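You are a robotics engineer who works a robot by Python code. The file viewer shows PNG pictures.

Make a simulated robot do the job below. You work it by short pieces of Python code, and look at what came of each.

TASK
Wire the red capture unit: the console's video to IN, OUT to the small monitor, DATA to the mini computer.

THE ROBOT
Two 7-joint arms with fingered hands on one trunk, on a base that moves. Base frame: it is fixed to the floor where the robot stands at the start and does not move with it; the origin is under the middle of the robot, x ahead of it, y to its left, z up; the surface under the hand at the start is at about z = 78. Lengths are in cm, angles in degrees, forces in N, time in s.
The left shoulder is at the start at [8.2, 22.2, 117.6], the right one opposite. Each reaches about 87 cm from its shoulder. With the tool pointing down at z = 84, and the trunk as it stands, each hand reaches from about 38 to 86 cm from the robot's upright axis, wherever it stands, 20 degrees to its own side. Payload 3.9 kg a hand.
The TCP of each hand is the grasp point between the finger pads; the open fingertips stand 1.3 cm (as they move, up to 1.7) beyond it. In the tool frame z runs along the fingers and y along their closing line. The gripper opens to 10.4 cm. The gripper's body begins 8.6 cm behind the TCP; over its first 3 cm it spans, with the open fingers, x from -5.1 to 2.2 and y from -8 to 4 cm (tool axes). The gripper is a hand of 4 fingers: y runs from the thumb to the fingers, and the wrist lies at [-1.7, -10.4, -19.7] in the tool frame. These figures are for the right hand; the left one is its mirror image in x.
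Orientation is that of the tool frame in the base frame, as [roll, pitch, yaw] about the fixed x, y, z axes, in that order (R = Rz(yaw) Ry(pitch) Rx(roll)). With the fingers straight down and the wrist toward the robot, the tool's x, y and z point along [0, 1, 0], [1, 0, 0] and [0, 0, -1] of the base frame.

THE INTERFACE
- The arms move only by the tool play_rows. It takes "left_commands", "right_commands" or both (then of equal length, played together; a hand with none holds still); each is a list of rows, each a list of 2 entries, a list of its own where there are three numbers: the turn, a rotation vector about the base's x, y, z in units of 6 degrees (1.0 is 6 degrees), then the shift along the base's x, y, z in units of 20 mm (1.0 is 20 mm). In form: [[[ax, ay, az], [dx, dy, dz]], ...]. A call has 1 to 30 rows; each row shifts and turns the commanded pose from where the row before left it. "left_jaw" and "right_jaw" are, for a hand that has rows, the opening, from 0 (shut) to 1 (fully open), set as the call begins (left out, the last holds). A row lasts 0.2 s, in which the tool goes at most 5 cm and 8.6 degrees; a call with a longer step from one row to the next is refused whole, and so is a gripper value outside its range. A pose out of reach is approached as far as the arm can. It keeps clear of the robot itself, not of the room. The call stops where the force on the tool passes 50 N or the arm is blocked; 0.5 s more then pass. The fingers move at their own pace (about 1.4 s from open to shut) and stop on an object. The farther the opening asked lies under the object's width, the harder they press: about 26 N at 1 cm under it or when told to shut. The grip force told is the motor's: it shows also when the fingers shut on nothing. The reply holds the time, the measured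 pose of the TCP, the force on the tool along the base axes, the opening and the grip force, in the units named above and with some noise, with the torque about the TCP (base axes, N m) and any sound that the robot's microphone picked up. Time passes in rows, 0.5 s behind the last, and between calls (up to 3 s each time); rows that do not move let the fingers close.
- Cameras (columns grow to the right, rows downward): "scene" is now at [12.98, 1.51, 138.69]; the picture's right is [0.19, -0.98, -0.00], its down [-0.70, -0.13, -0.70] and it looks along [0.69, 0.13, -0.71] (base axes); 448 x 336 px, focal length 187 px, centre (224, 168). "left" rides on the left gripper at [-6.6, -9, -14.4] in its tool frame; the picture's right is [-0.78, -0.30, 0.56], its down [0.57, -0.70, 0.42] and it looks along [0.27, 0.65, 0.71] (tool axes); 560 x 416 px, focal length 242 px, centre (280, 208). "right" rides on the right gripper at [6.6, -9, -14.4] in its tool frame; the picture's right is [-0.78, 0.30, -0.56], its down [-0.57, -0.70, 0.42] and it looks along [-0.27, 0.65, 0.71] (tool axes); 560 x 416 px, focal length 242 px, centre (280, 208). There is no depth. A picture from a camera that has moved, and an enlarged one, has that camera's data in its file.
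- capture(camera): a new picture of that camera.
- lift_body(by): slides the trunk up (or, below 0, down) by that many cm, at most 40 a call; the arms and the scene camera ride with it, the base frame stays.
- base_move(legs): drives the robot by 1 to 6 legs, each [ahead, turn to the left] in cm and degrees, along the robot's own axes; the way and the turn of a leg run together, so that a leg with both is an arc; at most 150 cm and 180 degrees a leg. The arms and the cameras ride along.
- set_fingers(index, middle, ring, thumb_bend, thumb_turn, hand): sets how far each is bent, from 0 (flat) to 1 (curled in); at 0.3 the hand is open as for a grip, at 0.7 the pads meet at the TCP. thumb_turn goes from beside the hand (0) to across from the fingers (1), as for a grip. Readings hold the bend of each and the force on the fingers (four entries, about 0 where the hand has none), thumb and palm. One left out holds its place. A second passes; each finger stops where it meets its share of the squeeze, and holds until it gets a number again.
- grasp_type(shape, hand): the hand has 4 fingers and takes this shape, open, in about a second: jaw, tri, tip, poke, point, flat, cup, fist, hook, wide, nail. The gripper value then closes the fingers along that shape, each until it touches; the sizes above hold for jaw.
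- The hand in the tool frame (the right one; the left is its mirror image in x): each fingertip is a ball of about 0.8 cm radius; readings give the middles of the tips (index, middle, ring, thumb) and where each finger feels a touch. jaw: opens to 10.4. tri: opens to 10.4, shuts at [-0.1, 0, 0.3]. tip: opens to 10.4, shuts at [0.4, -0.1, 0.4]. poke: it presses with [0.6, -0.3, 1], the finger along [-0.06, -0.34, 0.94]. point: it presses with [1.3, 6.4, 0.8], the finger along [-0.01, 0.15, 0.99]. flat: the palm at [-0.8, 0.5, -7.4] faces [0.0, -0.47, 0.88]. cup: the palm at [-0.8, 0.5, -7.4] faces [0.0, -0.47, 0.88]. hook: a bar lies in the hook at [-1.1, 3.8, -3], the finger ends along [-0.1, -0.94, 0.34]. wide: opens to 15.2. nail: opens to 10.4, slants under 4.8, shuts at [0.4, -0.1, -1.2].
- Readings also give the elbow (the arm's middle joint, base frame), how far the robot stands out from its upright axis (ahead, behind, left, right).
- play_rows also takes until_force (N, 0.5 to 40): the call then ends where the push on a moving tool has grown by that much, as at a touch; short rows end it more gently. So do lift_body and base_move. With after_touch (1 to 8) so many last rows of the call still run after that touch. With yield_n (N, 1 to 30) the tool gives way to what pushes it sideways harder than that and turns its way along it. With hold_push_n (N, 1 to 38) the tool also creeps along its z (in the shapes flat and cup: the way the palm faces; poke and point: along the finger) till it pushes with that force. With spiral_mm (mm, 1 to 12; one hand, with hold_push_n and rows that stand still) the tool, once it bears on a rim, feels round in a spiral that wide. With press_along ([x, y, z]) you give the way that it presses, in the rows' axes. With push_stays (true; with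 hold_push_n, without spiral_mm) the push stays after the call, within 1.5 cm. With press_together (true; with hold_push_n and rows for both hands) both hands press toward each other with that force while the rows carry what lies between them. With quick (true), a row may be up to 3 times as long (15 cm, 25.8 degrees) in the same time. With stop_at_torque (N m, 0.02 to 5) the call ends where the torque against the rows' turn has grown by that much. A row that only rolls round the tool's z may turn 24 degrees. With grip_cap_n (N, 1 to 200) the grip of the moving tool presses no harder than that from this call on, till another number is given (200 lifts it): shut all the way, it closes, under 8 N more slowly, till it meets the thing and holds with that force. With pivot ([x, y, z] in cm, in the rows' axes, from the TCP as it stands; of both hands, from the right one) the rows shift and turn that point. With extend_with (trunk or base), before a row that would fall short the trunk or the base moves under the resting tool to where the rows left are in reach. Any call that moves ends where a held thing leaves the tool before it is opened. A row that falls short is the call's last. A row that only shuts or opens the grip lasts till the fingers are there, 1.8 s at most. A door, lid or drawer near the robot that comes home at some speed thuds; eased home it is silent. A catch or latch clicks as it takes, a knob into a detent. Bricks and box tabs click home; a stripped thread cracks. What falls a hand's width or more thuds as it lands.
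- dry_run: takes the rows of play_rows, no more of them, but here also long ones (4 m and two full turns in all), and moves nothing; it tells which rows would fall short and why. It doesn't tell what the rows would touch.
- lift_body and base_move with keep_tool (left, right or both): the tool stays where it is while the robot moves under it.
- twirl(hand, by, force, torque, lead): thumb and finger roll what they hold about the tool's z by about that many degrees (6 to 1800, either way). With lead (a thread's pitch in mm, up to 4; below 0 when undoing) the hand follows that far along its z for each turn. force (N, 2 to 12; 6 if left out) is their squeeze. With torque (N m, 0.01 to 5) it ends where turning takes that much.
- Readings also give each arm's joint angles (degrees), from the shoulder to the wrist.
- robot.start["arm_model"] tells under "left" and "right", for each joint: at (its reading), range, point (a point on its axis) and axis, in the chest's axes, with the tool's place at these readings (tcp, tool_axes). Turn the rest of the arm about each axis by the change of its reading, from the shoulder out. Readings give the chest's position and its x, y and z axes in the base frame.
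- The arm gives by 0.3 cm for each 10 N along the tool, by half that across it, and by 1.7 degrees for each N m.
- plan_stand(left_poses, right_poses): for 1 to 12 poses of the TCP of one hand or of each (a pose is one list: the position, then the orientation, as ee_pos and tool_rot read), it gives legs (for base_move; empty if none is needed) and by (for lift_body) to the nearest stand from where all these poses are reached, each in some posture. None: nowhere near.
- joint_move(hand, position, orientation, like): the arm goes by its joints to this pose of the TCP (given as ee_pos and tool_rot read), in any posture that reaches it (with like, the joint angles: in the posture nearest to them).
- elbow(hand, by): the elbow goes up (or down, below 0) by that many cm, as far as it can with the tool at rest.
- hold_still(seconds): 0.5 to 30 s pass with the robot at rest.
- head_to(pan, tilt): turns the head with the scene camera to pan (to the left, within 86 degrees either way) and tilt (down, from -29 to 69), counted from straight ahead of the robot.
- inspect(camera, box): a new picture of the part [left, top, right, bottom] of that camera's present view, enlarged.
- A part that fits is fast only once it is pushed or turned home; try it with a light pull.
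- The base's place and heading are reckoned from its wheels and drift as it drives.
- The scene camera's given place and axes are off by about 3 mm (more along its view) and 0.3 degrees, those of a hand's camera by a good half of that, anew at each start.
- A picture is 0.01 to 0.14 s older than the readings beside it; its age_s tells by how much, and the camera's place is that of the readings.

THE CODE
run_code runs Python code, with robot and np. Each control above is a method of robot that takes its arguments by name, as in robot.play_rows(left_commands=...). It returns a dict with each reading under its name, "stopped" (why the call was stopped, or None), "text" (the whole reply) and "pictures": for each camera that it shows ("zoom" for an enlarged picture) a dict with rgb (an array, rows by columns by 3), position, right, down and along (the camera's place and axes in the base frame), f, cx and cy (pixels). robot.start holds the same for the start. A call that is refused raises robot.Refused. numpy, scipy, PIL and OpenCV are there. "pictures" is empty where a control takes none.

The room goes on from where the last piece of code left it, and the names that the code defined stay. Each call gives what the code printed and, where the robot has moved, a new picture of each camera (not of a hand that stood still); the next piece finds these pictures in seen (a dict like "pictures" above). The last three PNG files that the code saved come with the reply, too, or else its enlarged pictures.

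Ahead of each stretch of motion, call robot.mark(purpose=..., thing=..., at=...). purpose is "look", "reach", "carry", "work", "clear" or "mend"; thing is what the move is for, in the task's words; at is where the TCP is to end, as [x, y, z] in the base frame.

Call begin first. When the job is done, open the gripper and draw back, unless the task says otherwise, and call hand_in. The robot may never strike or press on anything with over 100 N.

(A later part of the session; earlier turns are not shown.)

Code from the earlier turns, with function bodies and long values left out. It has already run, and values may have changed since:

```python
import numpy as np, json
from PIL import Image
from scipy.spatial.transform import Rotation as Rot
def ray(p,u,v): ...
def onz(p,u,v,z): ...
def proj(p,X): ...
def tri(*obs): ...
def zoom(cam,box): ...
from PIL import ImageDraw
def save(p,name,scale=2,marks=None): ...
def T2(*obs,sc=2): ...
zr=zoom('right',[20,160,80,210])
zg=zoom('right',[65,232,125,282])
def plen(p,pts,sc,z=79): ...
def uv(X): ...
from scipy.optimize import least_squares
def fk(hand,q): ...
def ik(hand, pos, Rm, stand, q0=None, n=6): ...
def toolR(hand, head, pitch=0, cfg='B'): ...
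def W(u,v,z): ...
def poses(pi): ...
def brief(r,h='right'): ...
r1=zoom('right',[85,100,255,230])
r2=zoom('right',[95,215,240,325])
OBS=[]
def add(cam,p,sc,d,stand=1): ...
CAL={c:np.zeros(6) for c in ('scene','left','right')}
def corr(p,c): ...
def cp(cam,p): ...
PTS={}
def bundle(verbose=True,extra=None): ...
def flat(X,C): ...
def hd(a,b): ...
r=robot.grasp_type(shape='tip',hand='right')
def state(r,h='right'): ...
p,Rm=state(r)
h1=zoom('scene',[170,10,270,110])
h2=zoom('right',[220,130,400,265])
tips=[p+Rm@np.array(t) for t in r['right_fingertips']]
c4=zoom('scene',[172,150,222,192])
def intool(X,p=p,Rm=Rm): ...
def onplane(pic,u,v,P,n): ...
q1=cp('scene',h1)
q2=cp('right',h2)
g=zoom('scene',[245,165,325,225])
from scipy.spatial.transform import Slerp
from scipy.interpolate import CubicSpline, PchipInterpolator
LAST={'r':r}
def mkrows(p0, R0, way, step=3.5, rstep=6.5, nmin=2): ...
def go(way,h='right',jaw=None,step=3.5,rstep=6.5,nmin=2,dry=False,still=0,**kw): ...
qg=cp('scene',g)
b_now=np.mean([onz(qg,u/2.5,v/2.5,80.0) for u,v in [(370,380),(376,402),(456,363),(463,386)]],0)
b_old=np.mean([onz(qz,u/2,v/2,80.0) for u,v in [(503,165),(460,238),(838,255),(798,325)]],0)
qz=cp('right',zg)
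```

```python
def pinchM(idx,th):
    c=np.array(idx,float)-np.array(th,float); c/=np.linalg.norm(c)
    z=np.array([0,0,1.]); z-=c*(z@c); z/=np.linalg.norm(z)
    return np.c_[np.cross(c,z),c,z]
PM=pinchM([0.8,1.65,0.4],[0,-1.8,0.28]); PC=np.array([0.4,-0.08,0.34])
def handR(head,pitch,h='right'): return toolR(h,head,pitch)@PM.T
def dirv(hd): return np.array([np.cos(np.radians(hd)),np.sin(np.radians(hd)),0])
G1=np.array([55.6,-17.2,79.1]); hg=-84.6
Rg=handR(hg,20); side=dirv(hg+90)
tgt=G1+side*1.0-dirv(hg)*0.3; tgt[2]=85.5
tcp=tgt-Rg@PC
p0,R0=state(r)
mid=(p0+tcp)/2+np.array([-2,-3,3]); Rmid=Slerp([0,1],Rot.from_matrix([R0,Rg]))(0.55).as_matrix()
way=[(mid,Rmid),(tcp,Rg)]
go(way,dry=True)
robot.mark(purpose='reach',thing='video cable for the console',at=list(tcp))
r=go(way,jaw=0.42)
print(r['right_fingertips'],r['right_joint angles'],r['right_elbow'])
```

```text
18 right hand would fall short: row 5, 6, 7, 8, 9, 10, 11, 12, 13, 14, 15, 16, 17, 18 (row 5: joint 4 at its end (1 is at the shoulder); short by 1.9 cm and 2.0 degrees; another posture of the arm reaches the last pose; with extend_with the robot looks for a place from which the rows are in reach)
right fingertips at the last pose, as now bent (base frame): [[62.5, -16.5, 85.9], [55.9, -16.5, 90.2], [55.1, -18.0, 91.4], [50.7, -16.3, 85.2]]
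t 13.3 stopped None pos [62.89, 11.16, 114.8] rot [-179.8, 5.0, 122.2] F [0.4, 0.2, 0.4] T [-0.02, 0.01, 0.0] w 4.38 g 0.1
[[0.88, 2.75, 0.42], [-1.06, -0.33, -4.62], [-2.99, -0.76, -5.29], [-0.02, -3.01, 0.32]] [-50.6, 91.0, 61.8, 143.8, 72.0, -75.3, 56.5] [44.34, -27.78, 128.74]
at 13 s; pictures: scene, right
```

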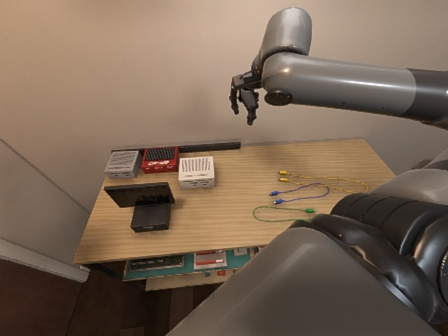

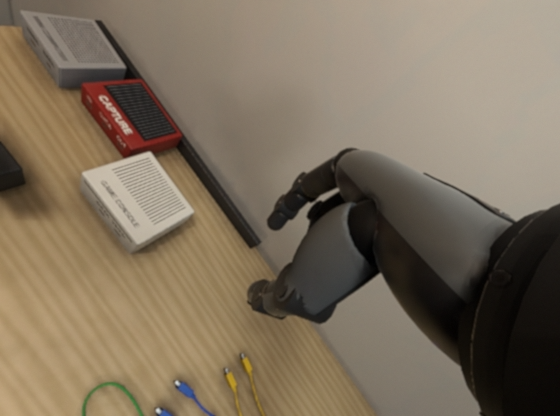

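```python
def check(way,h='right',**k):
    p0,R0=state(LAST['r'],h); rows=mkrows(p0,R0,way,**k)
    t=robot.dry_run(**{h+'_commands':rows[:30]})['text']; return ('fall short' not in t.split('\n')[0] or 'no row' in t.lower()),len(rows),t
def sl(Ra,Rb,s): return Slerp([0,1],Rot.from_matrix([Ra,Rb]))(s).as_matrix()
p0,R0=state(r)
c=np.array(r['chest position']); STAND=(c[0],c[1],44.4,c[2])
q,e,m,pts=ik('right',tcp,Rg,STAND,q0=r['right_joint angles'],n=1);print(q,e,m,pts[3],pts[5],pts[1])
q,e,m,pts=ik('right',tcp-[0,0,6.4],Rg,STAND,q0=q,n=1);print(q,e,m,pts[3],pts[5])
for mid,s_ in [([66,2,97],0.4),([66,0,93],0.5),([62,3,94],0.5)]:
    print(check([(np.array(mid,float),sl(R0,Rg,s_)),(tcp,Rg)]))
```

```text
[-52.95   2.06  13.26 135.23 -22.28 -59.67  35.5 ] 0.0016661216590205708 8.771236404960831 [ 11.07 -18.71 104.45] [ 44.73 -10.89 103.84] [ 26.46  -4.89 124.87]
[-52.36   5.45   9.41 123.44 -28.53 -52.32  46.54] 0.001007394316316067 13.644235754987164 [ 12.14 -19.82 104.45] [ 44.73 -10.89  97.44]
(True, 15, 'every row is in reach\nright fingertips at the last pose, as now bent (base frame): [[59.4, -16.5, 85.7], [55.7, -16.4, 90.7], [55.0, -17.9, 91.9], [53.4, -16.7, 85.4]]')
(True, 15, 'every row is in reach\nright fingertips at the last pose, as now bent (base frame): [[59.4, -16.6, 85.7], [55.7, -16.4, 90.7], [55.0, -17.9, 91.9], [53.4, -16.8, 85.4]]')
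(False, 15, 'right hand would fall short: row 2, 3, 4, 5, 6, 7, 8, 9, 10, 11, 12, 13, 14, 15 (row 2: joint 1, 4 at its end (1 is at the shoulder); short by 3.0 cm and 2.0 degrees; another posture of the arm reaches the last pose; with extend_with the robot looks for a place from which the rows are in reach)\nright fingertips at the last pose, as now bent (base frame): [[59.4, -16.5, 85.7], [55.7, -16.4, 90.7], [55.0, -17.9, 91.9], [53.4, -16.7, 85.4]]')
at 13 s; pictures: scene
```

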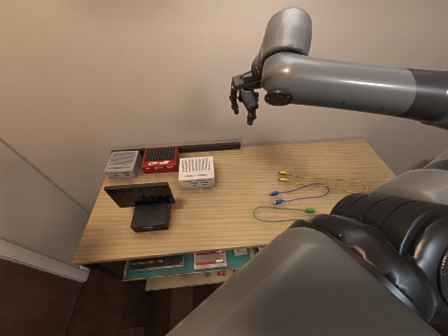

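```python
def sgo(way,h='right',jaw=None,step=3.5,rstep=6.5,nmin=2,**kw):
    ok,n,t=check(way,h,step=step,rstep=rstep,nmin=nmin)
    if not ok: raise RuntimeError(t)
    return go(way,h,jaw,step,rstep,nmin,**kw)
# pictures of this standstill help the calibration
k1=zoom('right',[70,140,200,260]); k2=zoom('right',[10,5,190,160])
r=sgo([(np.array([66,1,96.]),sl(R0,Rg,0.45)),(tcp,Rg)])
print(r['right_fingertips'],r['right_joint angles'],r['right_elbow'])
save(k1,'a.png',2);save(k2,'b.png',2)
k3=zoom('right',[130,170,350,335]);save(k3,'c.png',2)
```

```text
t 16.8 stopped None pos [56.47, -16.88, 85.99] rot [173.6, 19.0, 81.8] F [-0.2, 0.3, -1.0] T [-0.01, 0.02, 0.0] w 4.35 g 0.1
[[0.88, 2.75, 0.42], [-1.06, -0.33, -4.62], [-2.99, -0.76, -5.29], [-0.02, -3.01, 0.32]] [-63.1, 29.0, 6.6, 135.3, -20.0, -63.4, 63.5] [16.7, -29.1, 112.21]
at 17 s; pictures: scene, right, a.png, b.png, c.png
```

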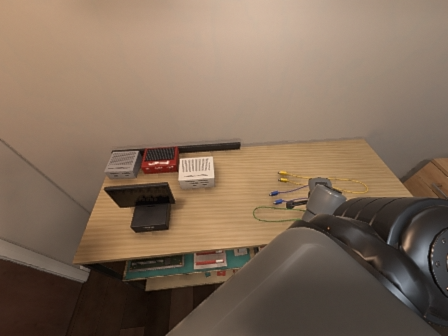

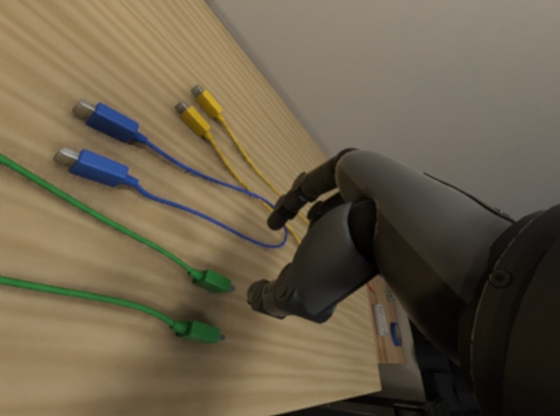

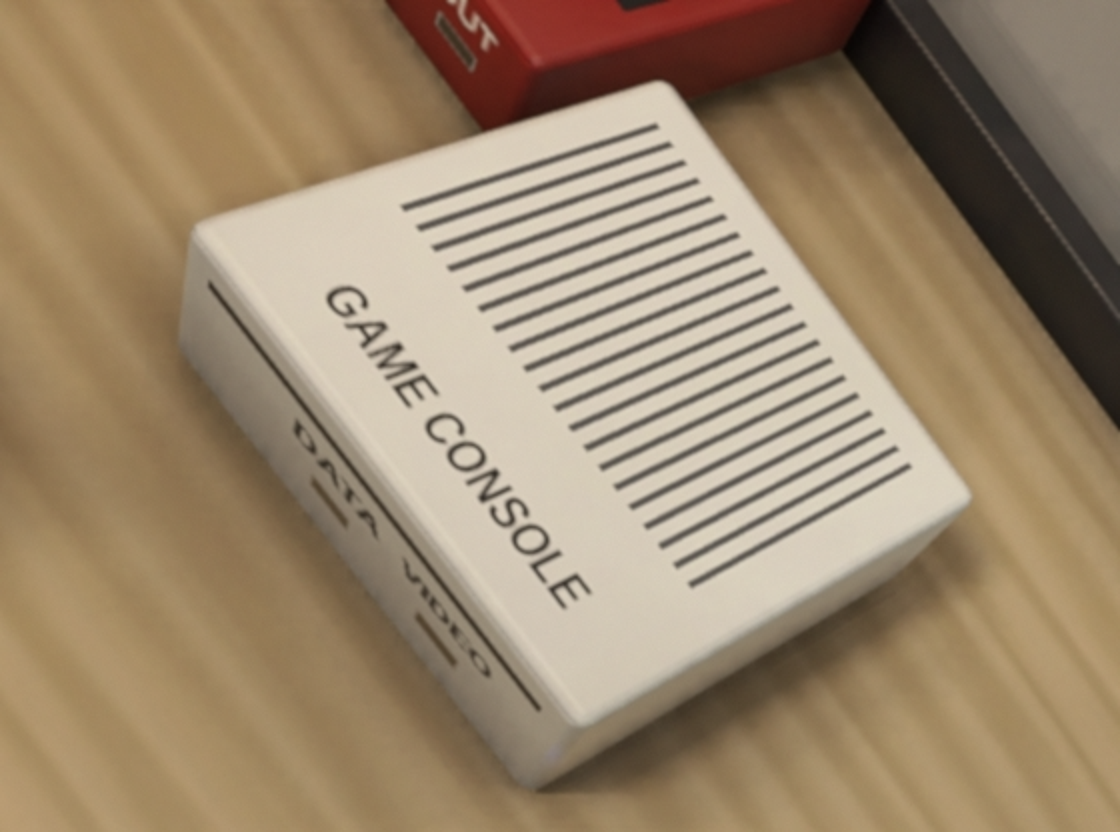

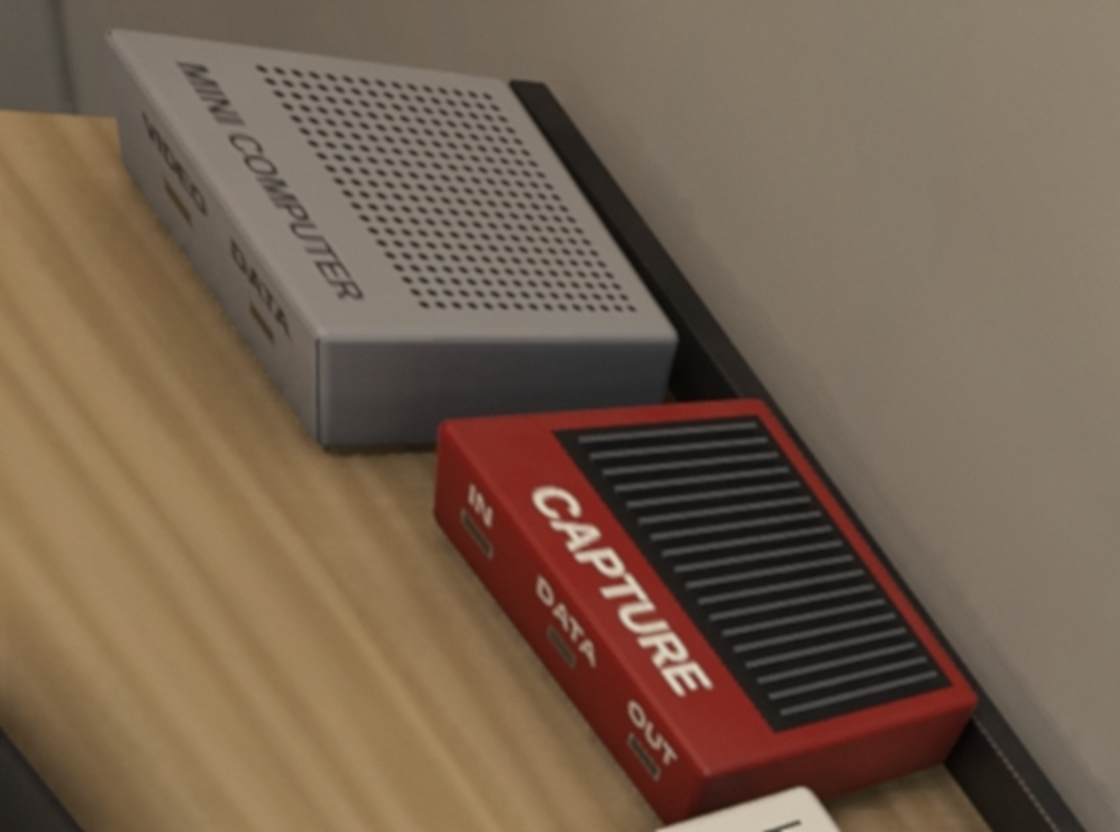

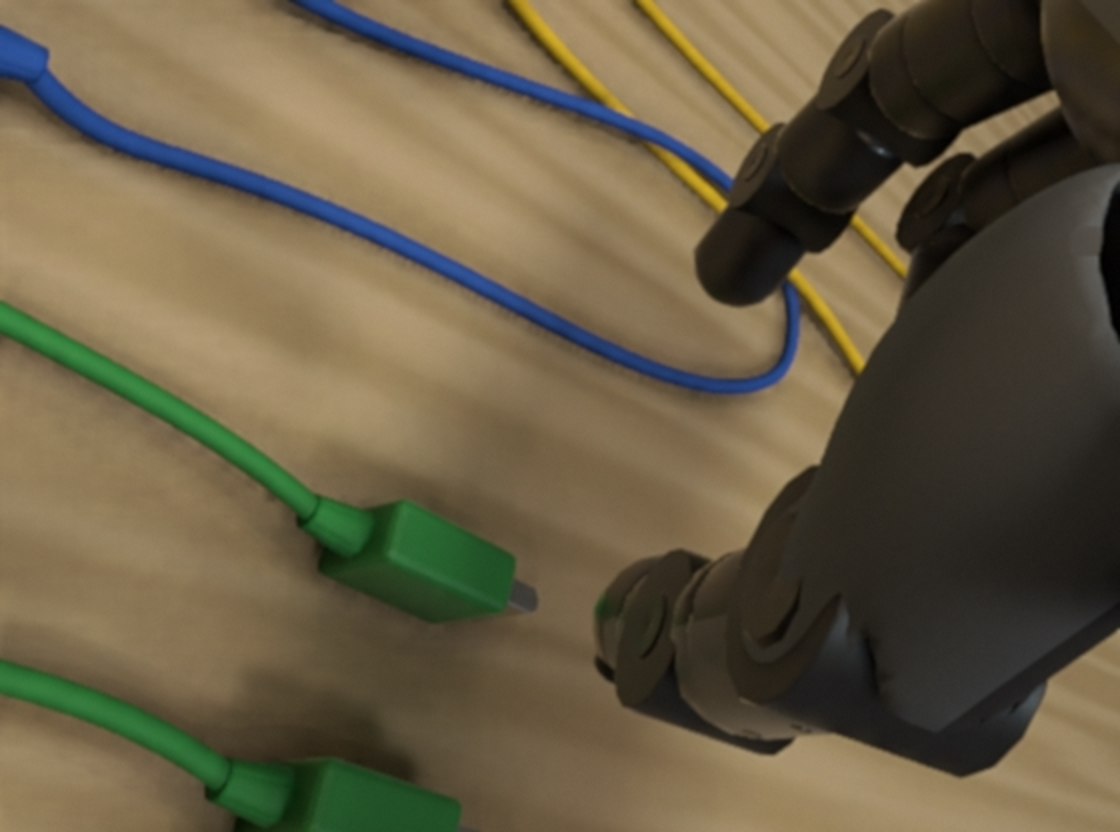

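```python
add('right',k1,2,dict(cVID=(436,640),cDATA=(331,504),gFL=(403,208),gFR=(692,585),gBR=(910,466),gBL=(657,125),sL=(210,285),sR=(539,708),OUT=(455,44)))
add('right',k2,2,dict(IN=(477,533),DATA=(561,646),OUT=(644,757),mDATA=(262,323),mVID=(178,202),mFL=(262,69),mFR=(425,305),mBR=(631,309),mBL=(486,96),kFL=(553,432),kFR=(777,731),kBR=(953,686),kBL=(756,415)))
bundle(False,flat);print(PTS['IN'],PTS['cVID'])
k4=zoom('right',[165,260,250,350]);k5=zoom('right',[45,75,225,200])
save(k4,'a.png',2);save(k5,'b.png',2)
g=zoom('scene',[262,165,312,212]);save(g,'c.png',2.5)
```

```text
rms 1.0372867690894503 big [('mVID', 'right', np.float64(3.1)), ('mBL', 'right', np.float64(3.3)), ('kFR', 'right', np.float64(2.7))]
{'scene': array([-0.07, -0.  , -0.09, -0.17, -0.21,  0.15]), 'left': array([ 0.07, -0.01, -0.33, -0.05,  0.07,  0.  ]), 'right': array([-0.11,  0.36, -0.06,  0.19, -0.13, -0.01])}
[66.05 50.51 81.12] [61.67 24.82 81.08]
at 17 s; pictures: a.png, b.png, c.png
```

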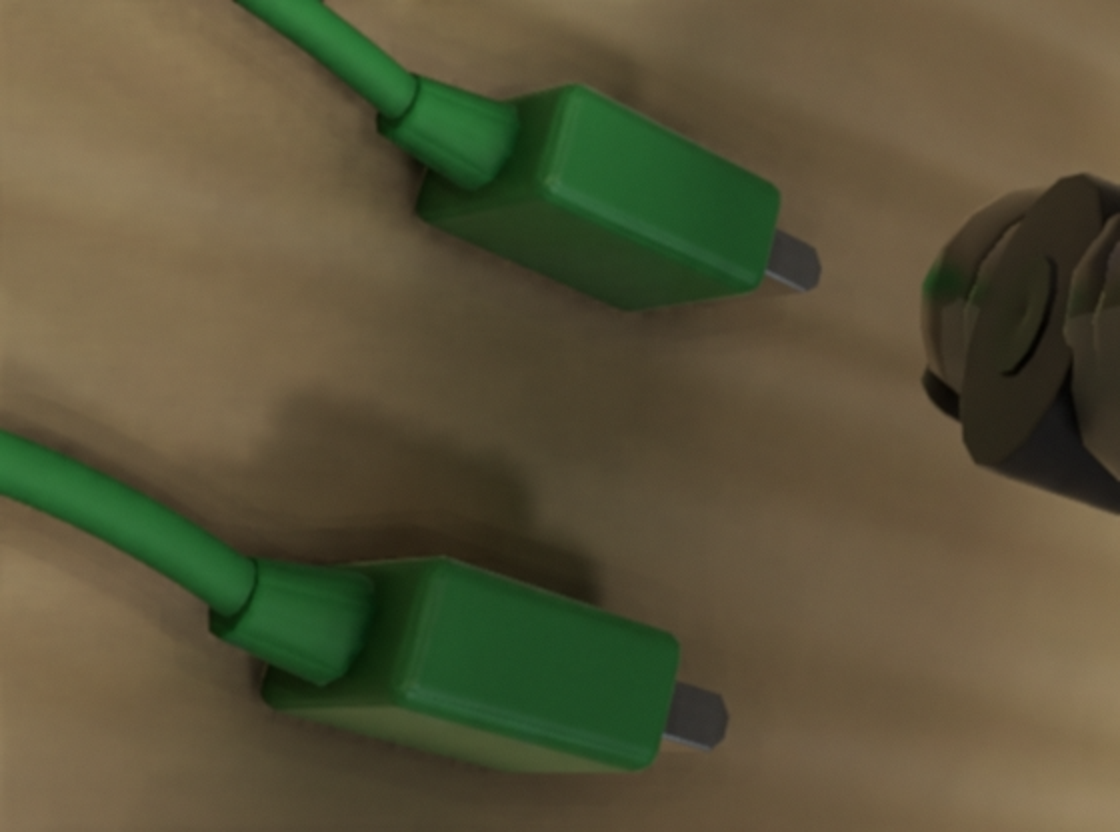

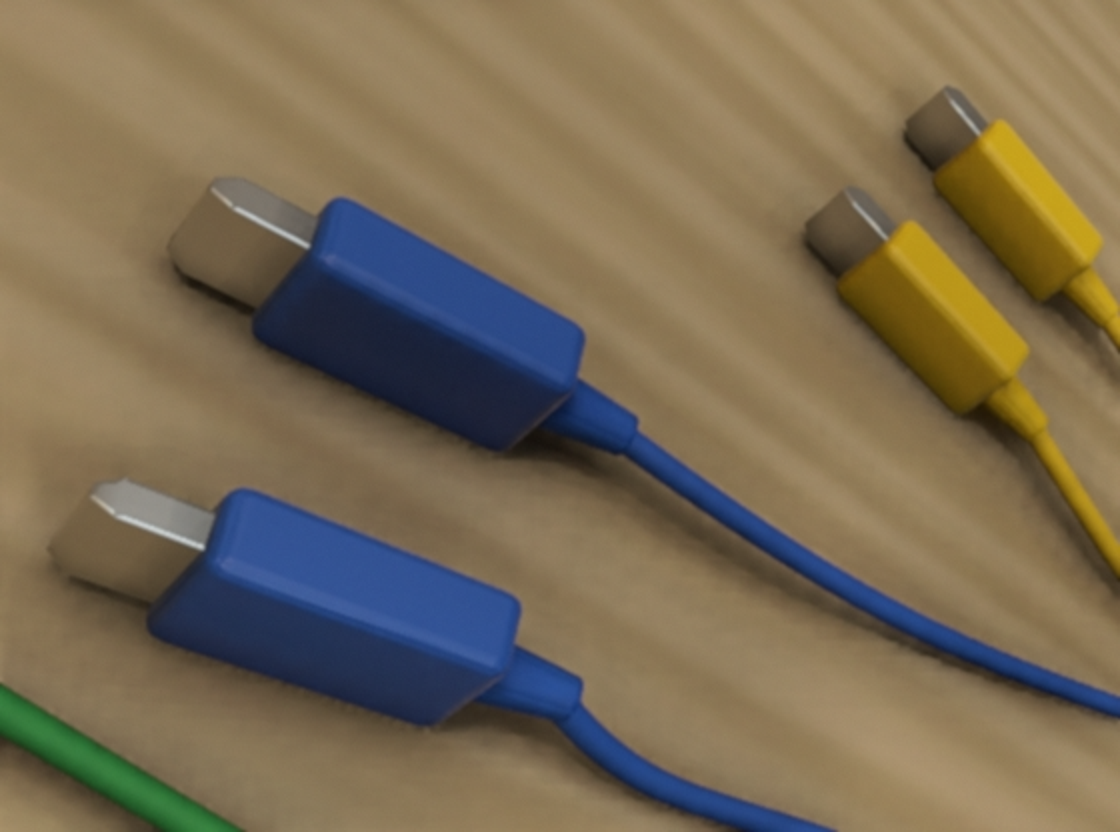

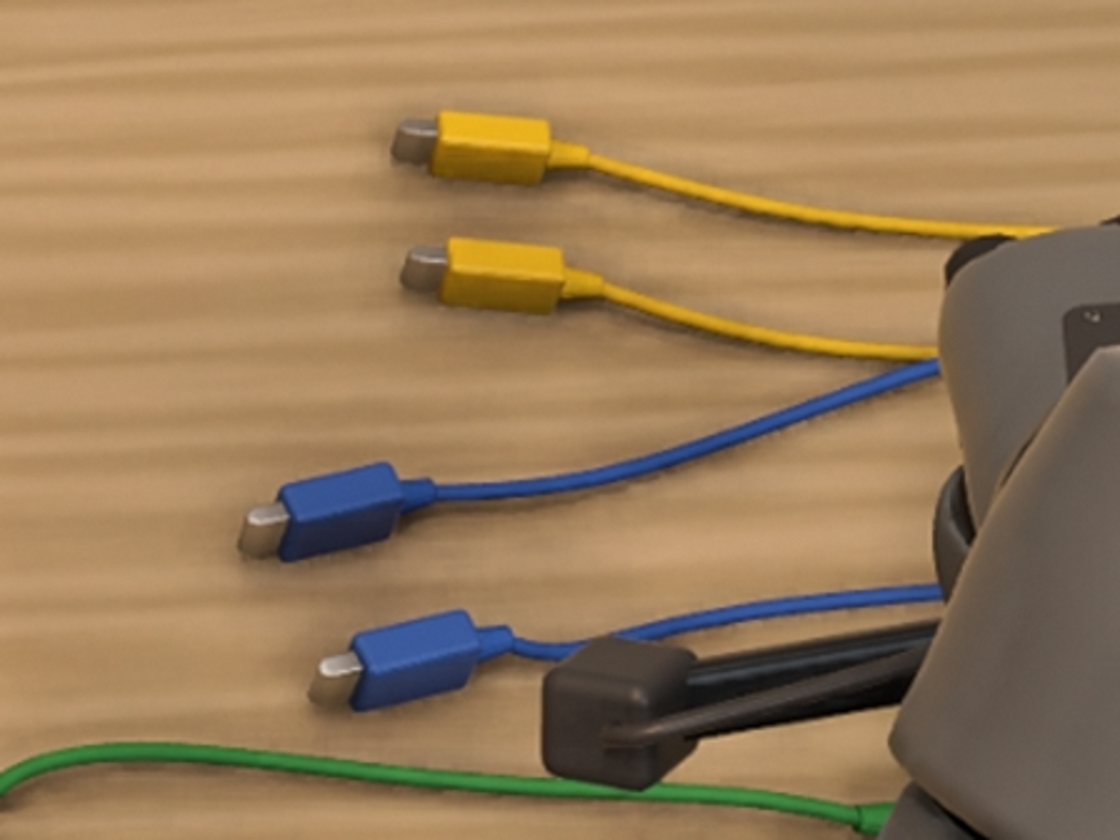

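```python
import cv2
from scipy.spatial import ConvexHull
def projN(p,X):
    q=np.asarray(X,float)-p['position']; w=q@p['along']
    return np.c_[p['cx']+p['f']*(q@p['right'])/w,p['cy']+p['f']*(q@p['down'])/w]
_s=np.array([[np.cos(a)*np.cos(b),np.sin(a)*np.cos(b),np.sin(b)] for a in np.radians([0,30,60,90]) for b in np.radians([0,30,60,90])]);_s=np.unique(_s.round(6),axis=0)
SG=np.array([[a,b,c] for a in(-1,1) for b in(-1,1) for c in(-1,1)])
# plug frame: x toward tip, y across the width, z across the thickness; origin body centre
DV=dict(L=2.8,W=1.9,T=1.1,r=0.15,cl=1.2,c0=0.42,c1=0.3,ml=1.15,mw=1.4,mt=0.45)
def parts(D):
    h=np.array([D['L'],D['W'],D['T']])/2-D['r']
    body=np.concatenate([s*(h+D['r']*_s) for s in SG])
    a=np.linspace(0,2*np.pi,16,endpoint=False)
    cone=np.r_[np.c_[np.full(16,-D['L']/2),D['c0']*np.cos(a),D['c0']*np.sin(a)],np.c_[np.full(16,-D['L']/2-D['cl']),D['c1']*np.cos(a),D['c1']*np.sin(a)]]
    ch=0.15
    met=np.array([[x,sy*(D['mw']/2-e),sz*(D['mt']/2-e)] for x,e in((D['L']/2,0),(D['L']/2+D['ml']-0.2,0),(D['L']/2+D['ml'],ch)) for sy in(-1,1) for sz in(-1,1)])
    return body,cone,met
def sdist(P,Q):
    e=ConvexHull(P).equations; return (Q@e[:,:2].T+e[:,2]).max(1)
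HUE={'green':(45,85,90),'blue':(100,130,90),'yellow':(18,32,175)}
def cmask(p,col):
    hsv=cv2.cvtColor(cv2.GaussianBlur(np.asarray(p['rgb']).astype(np.uint8),(0,0),0.7),cv2.COLOR_RGB2HSV); a,b,s=HUE[col]
    if col=='green': a=32;s=70
    return ((hsv[...,0]>=a)&(hsv[...,0]<=b)&(hsv[...,1]>s)&(hsv[...,2]>20)).astype(np.uint8)
def contour(p,col,dark=None):
    m=cmask(p,col); m=cv2.morphologyEx(m,cv2.MORPH_OPEN,np.ones((3,3),np.uint8))
    m=cv2.resize(m*255,None,fx=2,fy=2,interpolation=cv2.INTER_LINEAR)>110
    cs,_=cv2.findContours(m.astype(np.uint8),cv2.RETR_EXTERNAL,cv2.CHAIN_APPROX_NONE)
    Q=(np.concatenate([c[:,0] for c in cs if len(c)>60]).astype(float)+0.5)/2
    H,Wd=p['rgb'].shape[:2]; Q=Q[(Q[:,0]>2)&(Q[:,1]>2)&(Q[:,0]<Wd-2)&(Q[:,1]<H-2)]
    return Q[::3]
def plugR(head,edge=False,pitch=0,roll=0):
    return Rot.from_euler('ZYX',[head,-pitch,roll+(90 if edge else 0)],degrees=True).as_matrix()
def overlay(p,name,plugs,sc=2,marks=None,Q=None):
    im=Image.fromarray(np.asarray(p['rgb']).astype(np.uint8)); im=im.resize((int(im.width*sc),int(im.height*sc)),Image.BICUBIC); d=ImageDraw.Draw(im)
    for c,R,D in plugs:
        for P in parts(D):
            q=projN(p,P@R.T+c)*sc; hv=q[ConvexHull(q).vertices]; d.line([tuple(x) for x in np.r_[hv,hv[:1]]],fill=(255,0,255))
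    if marks is not None:
        for u,v in projN(p,np.array(marks))*sc: d.ellipse([u-2,v-2,u+2,v+2],outline=(0,255,255))
    if Q is not None:
        for u,v in Q*sc: d.point([u,v],fill=(255,255,255))
    im.save(name)
def silres(p,Q,c,R,D):
    b,cn,_=parts(D); s=np.minimum(sdist(projN(p,b@R.T+c),Q),sdist(projN(p,cn@R.T+c),Q))
    return s*((c-p['position'])@p['along'])/p['f']
def select(p,Q,c,R,D,tol):
    s=silres(p,Q,c,R,D); return Q[np.abs(s)<tol]
# joint fit: blue plugs in hand+scene views, dims free
q5=cp('right',k5);qg=cp('scene',g);q4=cp('right',k4)
Q5=contour(k5,'blue');Qg=contour(g,'blue');Q4=contour(k4,'green')
init=[[61.8,-4.0,112],[58.2,-5.8,112],[55.6,-17.2,-84.6],[51.7,-17.65,-84.3]]
keys=['L','W','T','r','cl','c0','c1']
x=np.r_[np.ravel(init),78.2,[DV[k] for k in keys]]
def unpack(x):
    D=dict(DV);D.update(zip(keys,x[13:]))
    return [(np.array([a,b,x[12]+D['W']/2]),plugR(h,True),D) for a,b,h in x[:12].reshape(4,3)]
for tol in (0.8,0.4,0.2,0.1):
    pl=unpack(x); sets=[(p,select(p,Q,*pl[i],tol),i) for p,Q,i in [(q5,Q5,0),(q5,Q5,1),(qg,Qg,0),(qg,Qg,1),(q4,Q4,2),(q4,Q4,3)]]
    def f(x):
        pl=unpack(x); return np.concatenate([silres(p,Q,*pl[i]) for p,Q,i in sets]+[(x[13:]-[DV[k] for k in keys])*0.05])
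    x=least_squares(f,x,loss='cauchy',f_scale=tol/4,x_scale=[1,1,20]*4+[1]*8,max_nfev=25).x
print(x,np.std(f(x)))
pl=unpack(x);overlay(q4,'a.png',pl[2:]);overlay(q5,'b.png',pl[:2]);overlay(qg,'c.png',pl[:2],2.5)
```

```text
[ 62.25  -4.07 107.99  58.36  -5.57 109.83  55.61 -17.62 -87.83  51.51 -18.04 -87.75  77.02   2.76   2.06   1.06   0.15   3.09   0.36   0.  ] 0.03919521090211409
at 17 s; pictures: a.png, b.png, c.png
```

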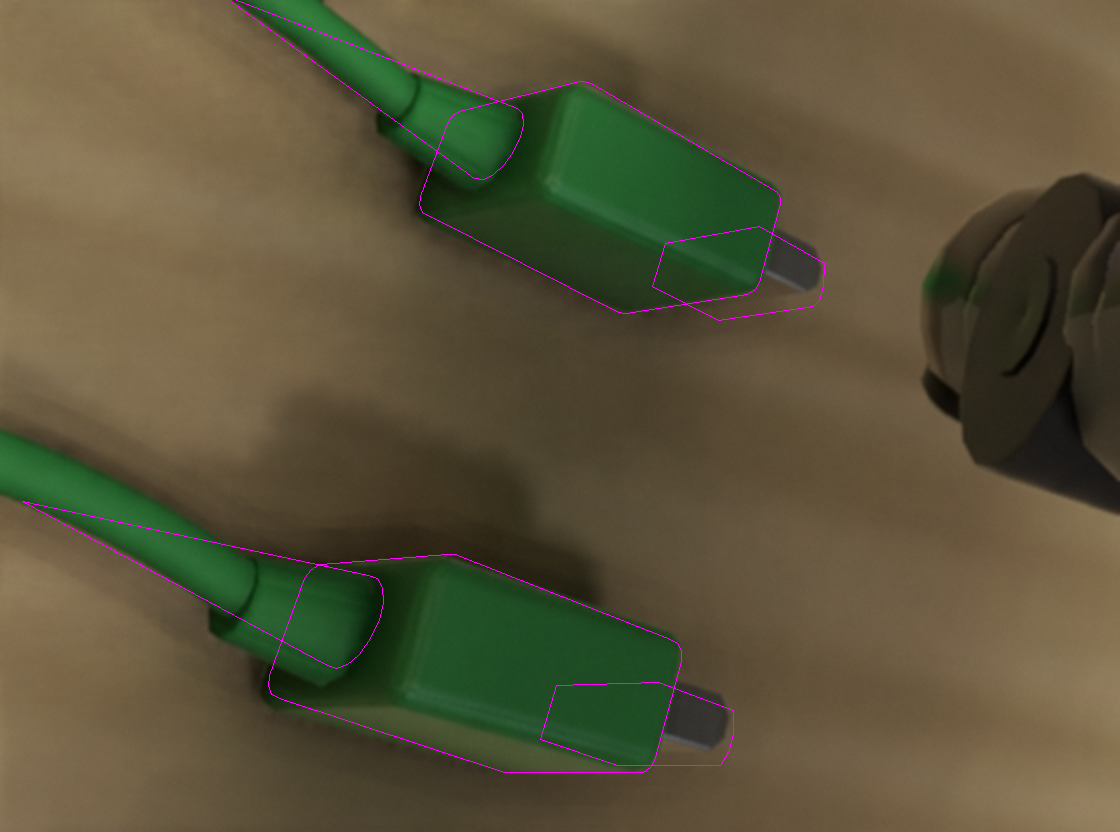

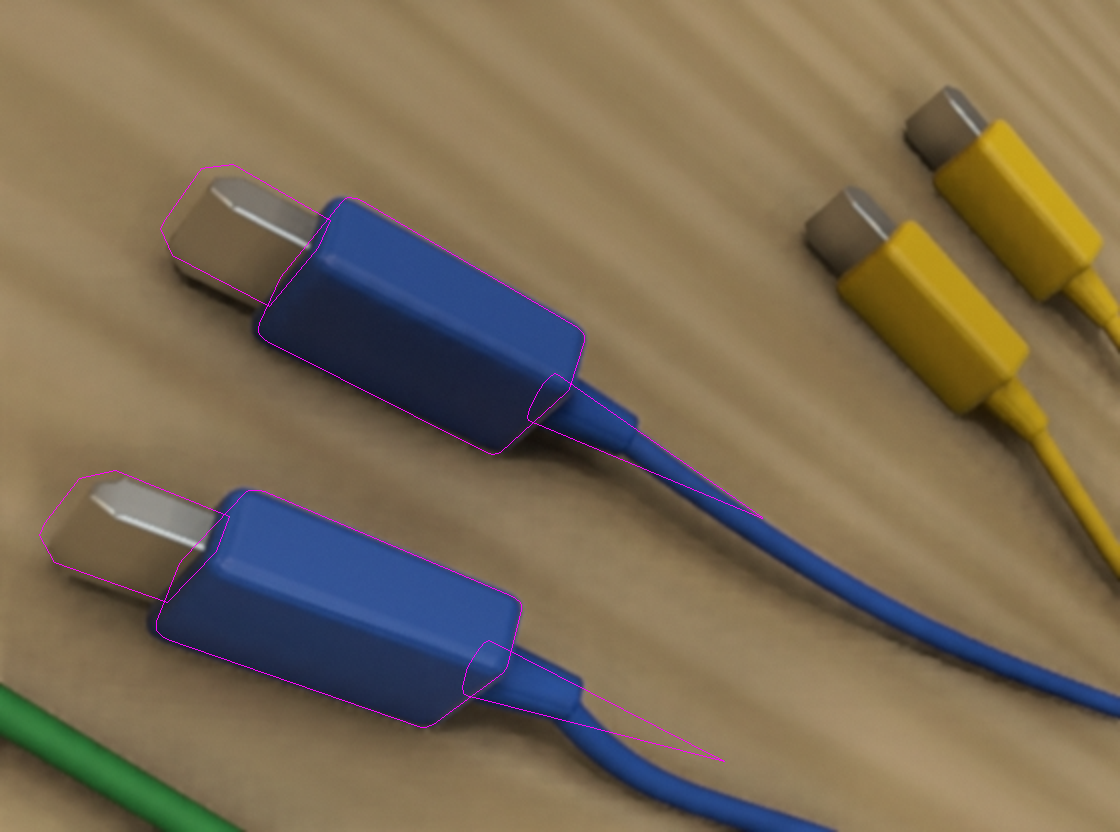

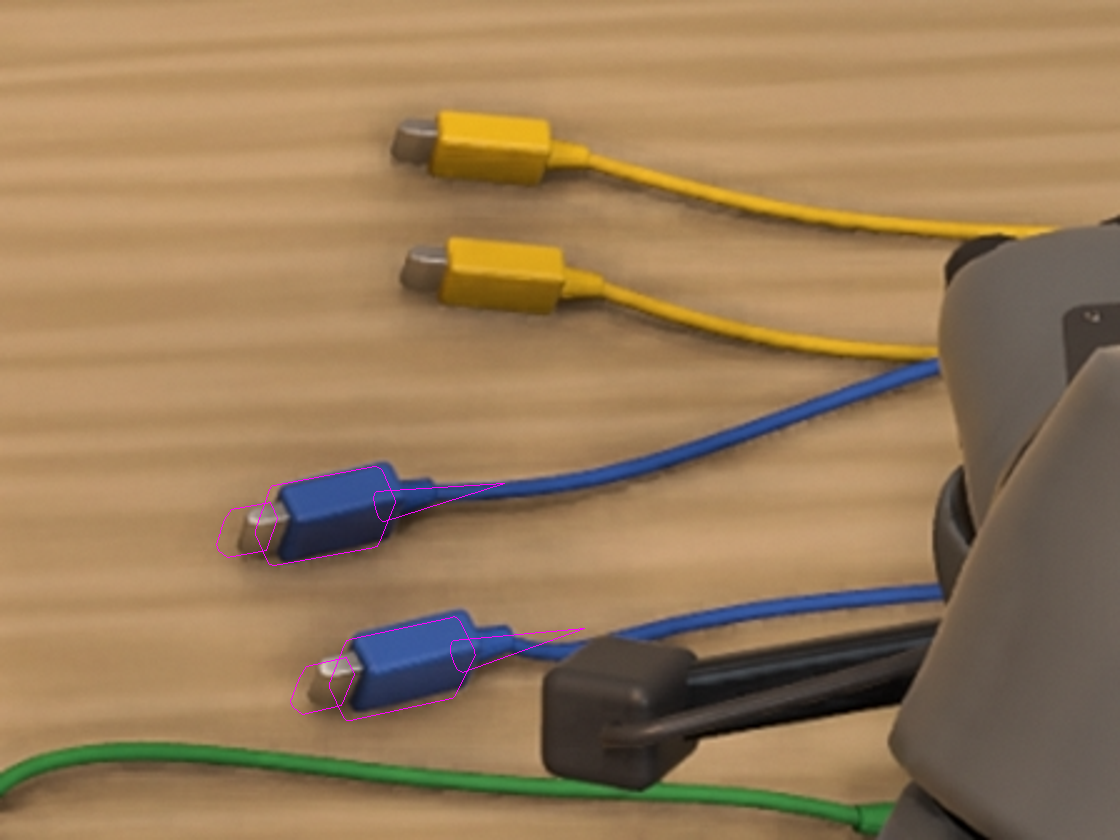

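```python
c5=zoom('scene',[172,150,222,192])
def shift(a,b):
    A=cv2.cvtColor(np.asarray(a['rgb']).astype(np.uint8),cv2.COLOR_RGB2GRAY).astype(np.float32);B=cv2.cvtColor(np.asarray(b['rgb']).astype(np.uint8),cv2.COLOR_RGB2GRAY).astype(np.float32)
    return cv2.phaseCorrelate(A,B,cv2.createHanningWindow(A.shape[::-1],cv2.CV_32F))
print(shift(c4,c5),proj(c5,PTS['cVID'])-proj(c4,PTS['cVID']),c4['position'],c5['position'],c4['along']-c5['along'])
print(r['chest position'],r['robot x, y, heading'],r['chest axes'])
for pic in (r1,r2,k1,k2,k3,k4,k5): print(pic['position'],np.round(pic['along']*100,2),pic['f'],pic['cx'],pic['cy'],pic.get('age_s'))
p,Rm=state(r); print(Rm.T@(k4['position']-p),Rm.T@k4['along']*100)
```

```text
((0.1535466468023401, -0.5985279435242887), 0.999585279111509) [ 0.08 -0.28] [ 18.5   11.48 145.04] [ 18.51  11.49 145.  ] [0. 0. 0.]
[7.23, 7.09, 124.17] [7.09, 6.84, 44.6] [[0.7144, 0.6997, -0.0002], [-0.6997, 0.7144, 0.0001], [0.0002, 0.0001, 1.0]]
[ 55.1   19.56 134.5 ] [ 64.85  26.5  -71.36] 774.6 632.0 345.6 0.015
[ 55.1   19.56 134.5 ] [ 64.85  26.5  -71.36] 915.5 705.5 -26.5 0.015
[ 51.17  13.09 128.65] [ 71.88   7.07 -69.16] 839.2 782.7 235.7 0.022
[ 51.17  13.09 128.65] [ 71.88   7.07 -69.16] 649.7 751.5 544.8 0.022
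[47.53 -4.88 96.35] [ 65.16 -55.59 -51.6 ] 610.3 380.8 95.8 0.028
[47.53 -4.88 96.35] [ 65.16 -55.59 -51.6 ] 1118.9 615.1 -240.4 0.028
[47.53 -4.88 96.35] [ 65.16 -55.59 -51.6 ] 753.1 731.1 427.3 0.028
[  6.65  -9.02 -14.34] [-26.44  64.87  71.35]
at 17 s; pictures: 059_zoom.png
```

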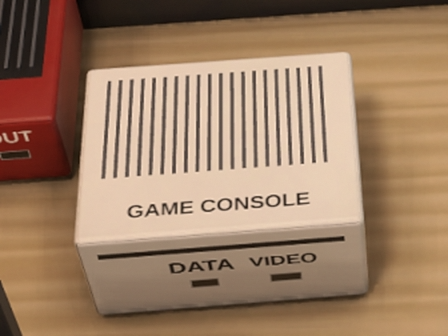

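```python
add('right',k5,2,dict(b1a=(327,260),b1r=(629,437),b1b=(567,387),b2a=(224,561),b2r=(574,700),b2b=(503,667),y2r=(1038,433),b1m=(233,207),b2m=(116,517)))
add('scene',g,2.5,dict(b1a=(288,511),b1r=(436,491),b1b=(400,485),b2a=(362,660),b2r=(511,637),b2b=(476,635),y2r=(602,288),b1m=(252,524),b2m=(324,674)))
def bundle2(sig_pose=(0.02,0.03),dist=0.0,foc=0.0,show=('IN','cVID','b1r','b2r','b1a','b2a','b1b','b2b')):
    names=sorted({o[0] for o in OBS if sum(1 for k in OBS if k[0]==o[0])>1}); ix={n:i for i,n in enumerate(names)}
    ob=[o for o in OBS if o[0] in ix]; cams=list(CAL)
    key=lambda o:(o[1],)+tuple(np.round(o[2]['position'],2)); ks=sorted({key(o) for o in ob}); kx={k:i for i,k in enumerate(ks)}
    X0=np.array([tri(*[(o[2],o[3],o[4]) for o in OBS if o[0]==n])[0] for n in names])
    ci=np.array([cams.index(o[1]) for o in ob]);ki=np.array([kx[key(o)] for o in ob]);xi=np.array([ix[o[0]] for o in ob])
    M=np.array([np.c_[o[2]['right'],o[2]['down'],o[2]['along']] for o in ob]);O=np.array([o[2]['position'] for o in ob])
    m=np.array([[(o[3]-o[2]['cx'])/o[2]['f'],(o[4]-o[2]['cy'])/o[2]['f']] for o in ob]); sg=np.where(ci==0,0.04,0.03)
    nk=len(ks)
    def f(x):
        C=x[:24].reshape(3,8);K=x[24:24+6*nk].reshape(nk,6);X=x[24+6*nk:].reshape(-1,3)
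        c=C[ci,:6]+K[ki]; q=np.einsum('nij,ni->nj',M,X[xi]-O)-c[:,:3]; q=Rot.from_rotvec(np.radians(c[:,3:])).inv().apply(q)
        n=q[:,:2]/q[:,2:]; n=n*(1+C[ci,6:7]*(n**2).sum(1,keepdims=True)+C[ci,7:8])
        res=[((n-m)*q[:,2:]/sg[:,None]).ravel(),(C/np.array([[.3,.3,.5,.3,.3,.3,dist+1e-6,foc+1e-6]])/np.array([[1],[.6],[.6]])).ravel(),(K/np.repeat(sig_pose,3)).ravel(),np.array(flat(dict(zip(names,X)),None))]
        return np.concatenate(res)
    s=least_squares(f,np.r_[np.zeros(24+6*nk),X0.ravel()],x_scale='jac')
    rr=np.linalg.norm(s.fun[:2*len(ob)].reshape(-1,2),axis=1);X=dict(zip(names,s.x[24+6*nk:].reshape(-1,3)))
    print('cost',round(s.cost,1),'rms',np.sqrt((rr**2).mean()).round(2),[(o[0],o[1],round(float(e),1)) for o,e in zip(ob,rr) if e>2.5]);print(np.round(s.x[:24].reshape(3,8),3).tolist())
    print({n:X[n].round(2).tolist() for n in show if n in X})
    return s.x[:24].reshape(3,8),dict(zip(ks,s.x[24:24+6*nk].reshape(nk,6))),X
for a in [((0.02,0.03),0,0),((0.02,0.03),0.05,0),((0.02,0.03),0,0.02),((0.1,0.15),0,0)]:
    print(a);C_,K_,X_=bundle2(*a)
for k,v in K_.items(): print(k[0],np.array(k[1:]),v)
```

```text
((0.02, 0.03), 0, 0)
cost 53.8 rms 1.0 [('mVID', 'right', 2.7), ('mBL', 'right', 2.7)]
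[[-0.079, 0.077, -0.054, -0.086, -0.172, 0.152, -0.0, 0.0], [0.021, -0.067, -0.075, 0.006, -0.008, -0.022, -0.0, 0.0], [0.086, 0.167, 0.058, 0.013, -0.064, -0.033, -0.0, 0.0]]
{'IN': [66.48, 50.78, 80.67], 'cVID': [62.02, 24.88, 80.65], 'b1r': [62.53, -6.45, 79.13], 'b2r': [58.94, -7.87, 78.99], 'b1a': [61.77, -3.09, 78.89], 'b2a': [57.99, -4.55, 78.77], 'b1b': [62.56, -5.6, 79.08], 'b2b': [58.9, -7.11, 78.82]}
((0.02, 0.03), 0.05, 0)
cost 53.7 rms 1.0 [('mVID', 'right', 2.8), ('mBL', 'right', 2.7)]
[[-0.067, 0.08, -0.043, -0.083, -0.181, 0.152, -0.001, -0.0], [0.025, -0.065, -0.062, 0.005, -0.013, -0.024, -0.0, 0.0], [0.086, 0.16, 0.05, 0.007, -0.061, -0.036, -0.0, 0.0]]
{'IN': [66.47, 50.78, 80.68], 'cVID': [62.01, 24.87, 80.66], 'b1r': [62.52, -6.45, 79.14], 'b2r': [58.93, -7.86, 79.01], 'b1a': [61.77, -3.08, 78.9], 'b2a': [57.98, -4.54, 78.79], 'b1b': [62.55, -5.6, 79.1], 'b2b': [58.89, -7.1, 78.84]}
((0.02, 0.03), 0, 0.02)
cost 53.7 rms 1.0 [('mVID', 'right', 2.8), ('mBL', 'right', 2.7)]
[[-0.085, 0.078, -0.063, -0.09, -0.171, 0.15, -0.0, 0.0], [0.022, -0.06, -0.067, 0.009, -0.005, -0.023, -0.0, 0.001], [0.082, 0.164, 0.024, 0.014, -0.065, -0.04, 0.0, 0.001]]
{'IN': [66.49, 50.79, 80.64], 'cVID': [62.03, 24.88, 80.63], 'b1r': [62.51, -6.44, 79.14], 'b2r': [58.91, -7.86, 79.02], 'b1a': [61.75, -3.08, 78.91], 'b2a': [57.97, -4.53, 78.8], 'b1b': [62.54, -5.59, 79.1], 'b2b': [58.88, -7.09, 78.85]}
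((0.1, 0.15), 0, 0)
cost 46.6 rms 0.94 [('mVID', 'right', 2.8)]
[[-0.134, 0.095, 0.063, -0.027, -0.17, 0.135, -0.0, 0.0], [0.02, -0.066, -0.098, 0.024, -0.017, -0.022, 0.0, -0.0], [0.0, 0.05, -0.044, 0.02, 0.003, -0.042, -0.0, 0.0]]
{'IN': [66.38, 50.78, 80.88], 'cVID': [61.94, 24.97, 80.83], 'b1r': [62.45, -6.29, 79.28], 'b2r': [58.87, -7.7, 79.16], 'b1a': [61.73, -2.95, 79.01], 'b2a': [57.97, -4.4, 78.88], 'b1b': [62.5, -5.45, 79.22], 'b2b': [58.85, -6.94, 78.96]}
left [ 28.26  53.87 128.3 ] [ 0.01 -0.02 -0.01  0.02 -0.01 -0.02]
right [47.53 -4.88 96.35] [ 0.01 -0.01  0.    0.04  0.03 -0.05]
right [ 51.17  13.09 128.65] [-0.04  0.05 -0.09 -0.02  0.03  0.03]
right [ 55.1   19.56 134.5 ] [ 0.03 -0.03  0.08 -0.   -0.06 -0.01]
scene [ 15.48  17.27 145.67] [ 0.    0.01 -0.01  0.02  0.03  0.01]
scene [ 18.5   11.48 145.04] [-0.02 -0.01  0.01  0.   -0.06 -0.05]
scene [ 18.51  11.49 145.  ] [-0.    0.01  0.   -0.03 -0.01  0.08]
at 17 s; pictures: none, as the robot has not moved
```

```python
OBS[:]=[o for o in OBS if not (o[0][0] in 'by' and o[0][1] in '12')]
C_,K_,X_=bundle2((0.06,0.1))
for i,c in enumerate(CAL): CAL[c]=C_[i,:6]
PTS.update(X_)
q5=cp('right',k5);q4=cp('right',k4);qg=cp('scene',g)
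TABZ=78.05
DV.update(cl=1.1,c0=0.42,c1=0.3)
keys=['L','W','T','r']
x=np.r_[np.ravel([[61.6,-4.1,108],[57.9,-5.5,110],[55.2,-16.9,-87],[51.3,-17.3,-87]]),TABZ,[DV[k] for k in keys]]
for tol in (0.5,0.3,0.15,0.08):
    pl=unpack(x); sets=[(p,select(p,Q,*pl[i],tol),i) for p,Q,i in [(q5,Q5,0),(q5,Q5,1),(q4,Q4,2),(q4,Q4,3)]]
    def f(x):
        pl=unpack(x); return np.concatenate([silres(p,Q,*pl[i]) for p,Q,i in sets]+[(x[13:]-[DV[k] for k in keys])*0.05,[(x[12]-TABZ)*100]])
    x=least_squares(f,x,loss='soft_l1',f_scale=tol/5,x_scale=[1,1,20]*4+[1]*5,max_nfev=25).x
print(x,np.std(f(x)))
pl=unpack(x);overlay(q4,'a.png',pl[2:],Q=Q4);overlay(q5,'b.png',pl[:2]);overlay(qg,'c.png',pl[:2],2.5)
print(np.linalg.norm(pl[2][0]-pl[3][0]),np.linalg.norm(pl[2][0]-pl[0][0]))
```

```text
cost 36.6 rms 0.92 [('mVID', 'right', 2.8)]
[[-0.138, 0.095, 0.015, -0.015, -0.164, 0.093, -0.0, 0.0], [0.015, -0.073, -0.124, 0.027, -0.018, -0.03, -0.0, -0.0], [0.009, 0.095, -0.05, 0.021, -0.006, -0.023, -0.0, 0.0]]
{'IN': [66.4, 50.77, 80.87], 'cVID': [61.94, 24.94, 80.83]}
[ 61.83  -4.1  110.97  58.1   -5.51 110.85  55.45 -17.1  -85.17  51.51 -17.5  -85.32  78.05   2.72   1.84   1.1    0.17] 0.025050606240574893
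3.9588150005659433 14.480109791500306
at 17 s; pictures: a.png, b.png, c.png
```

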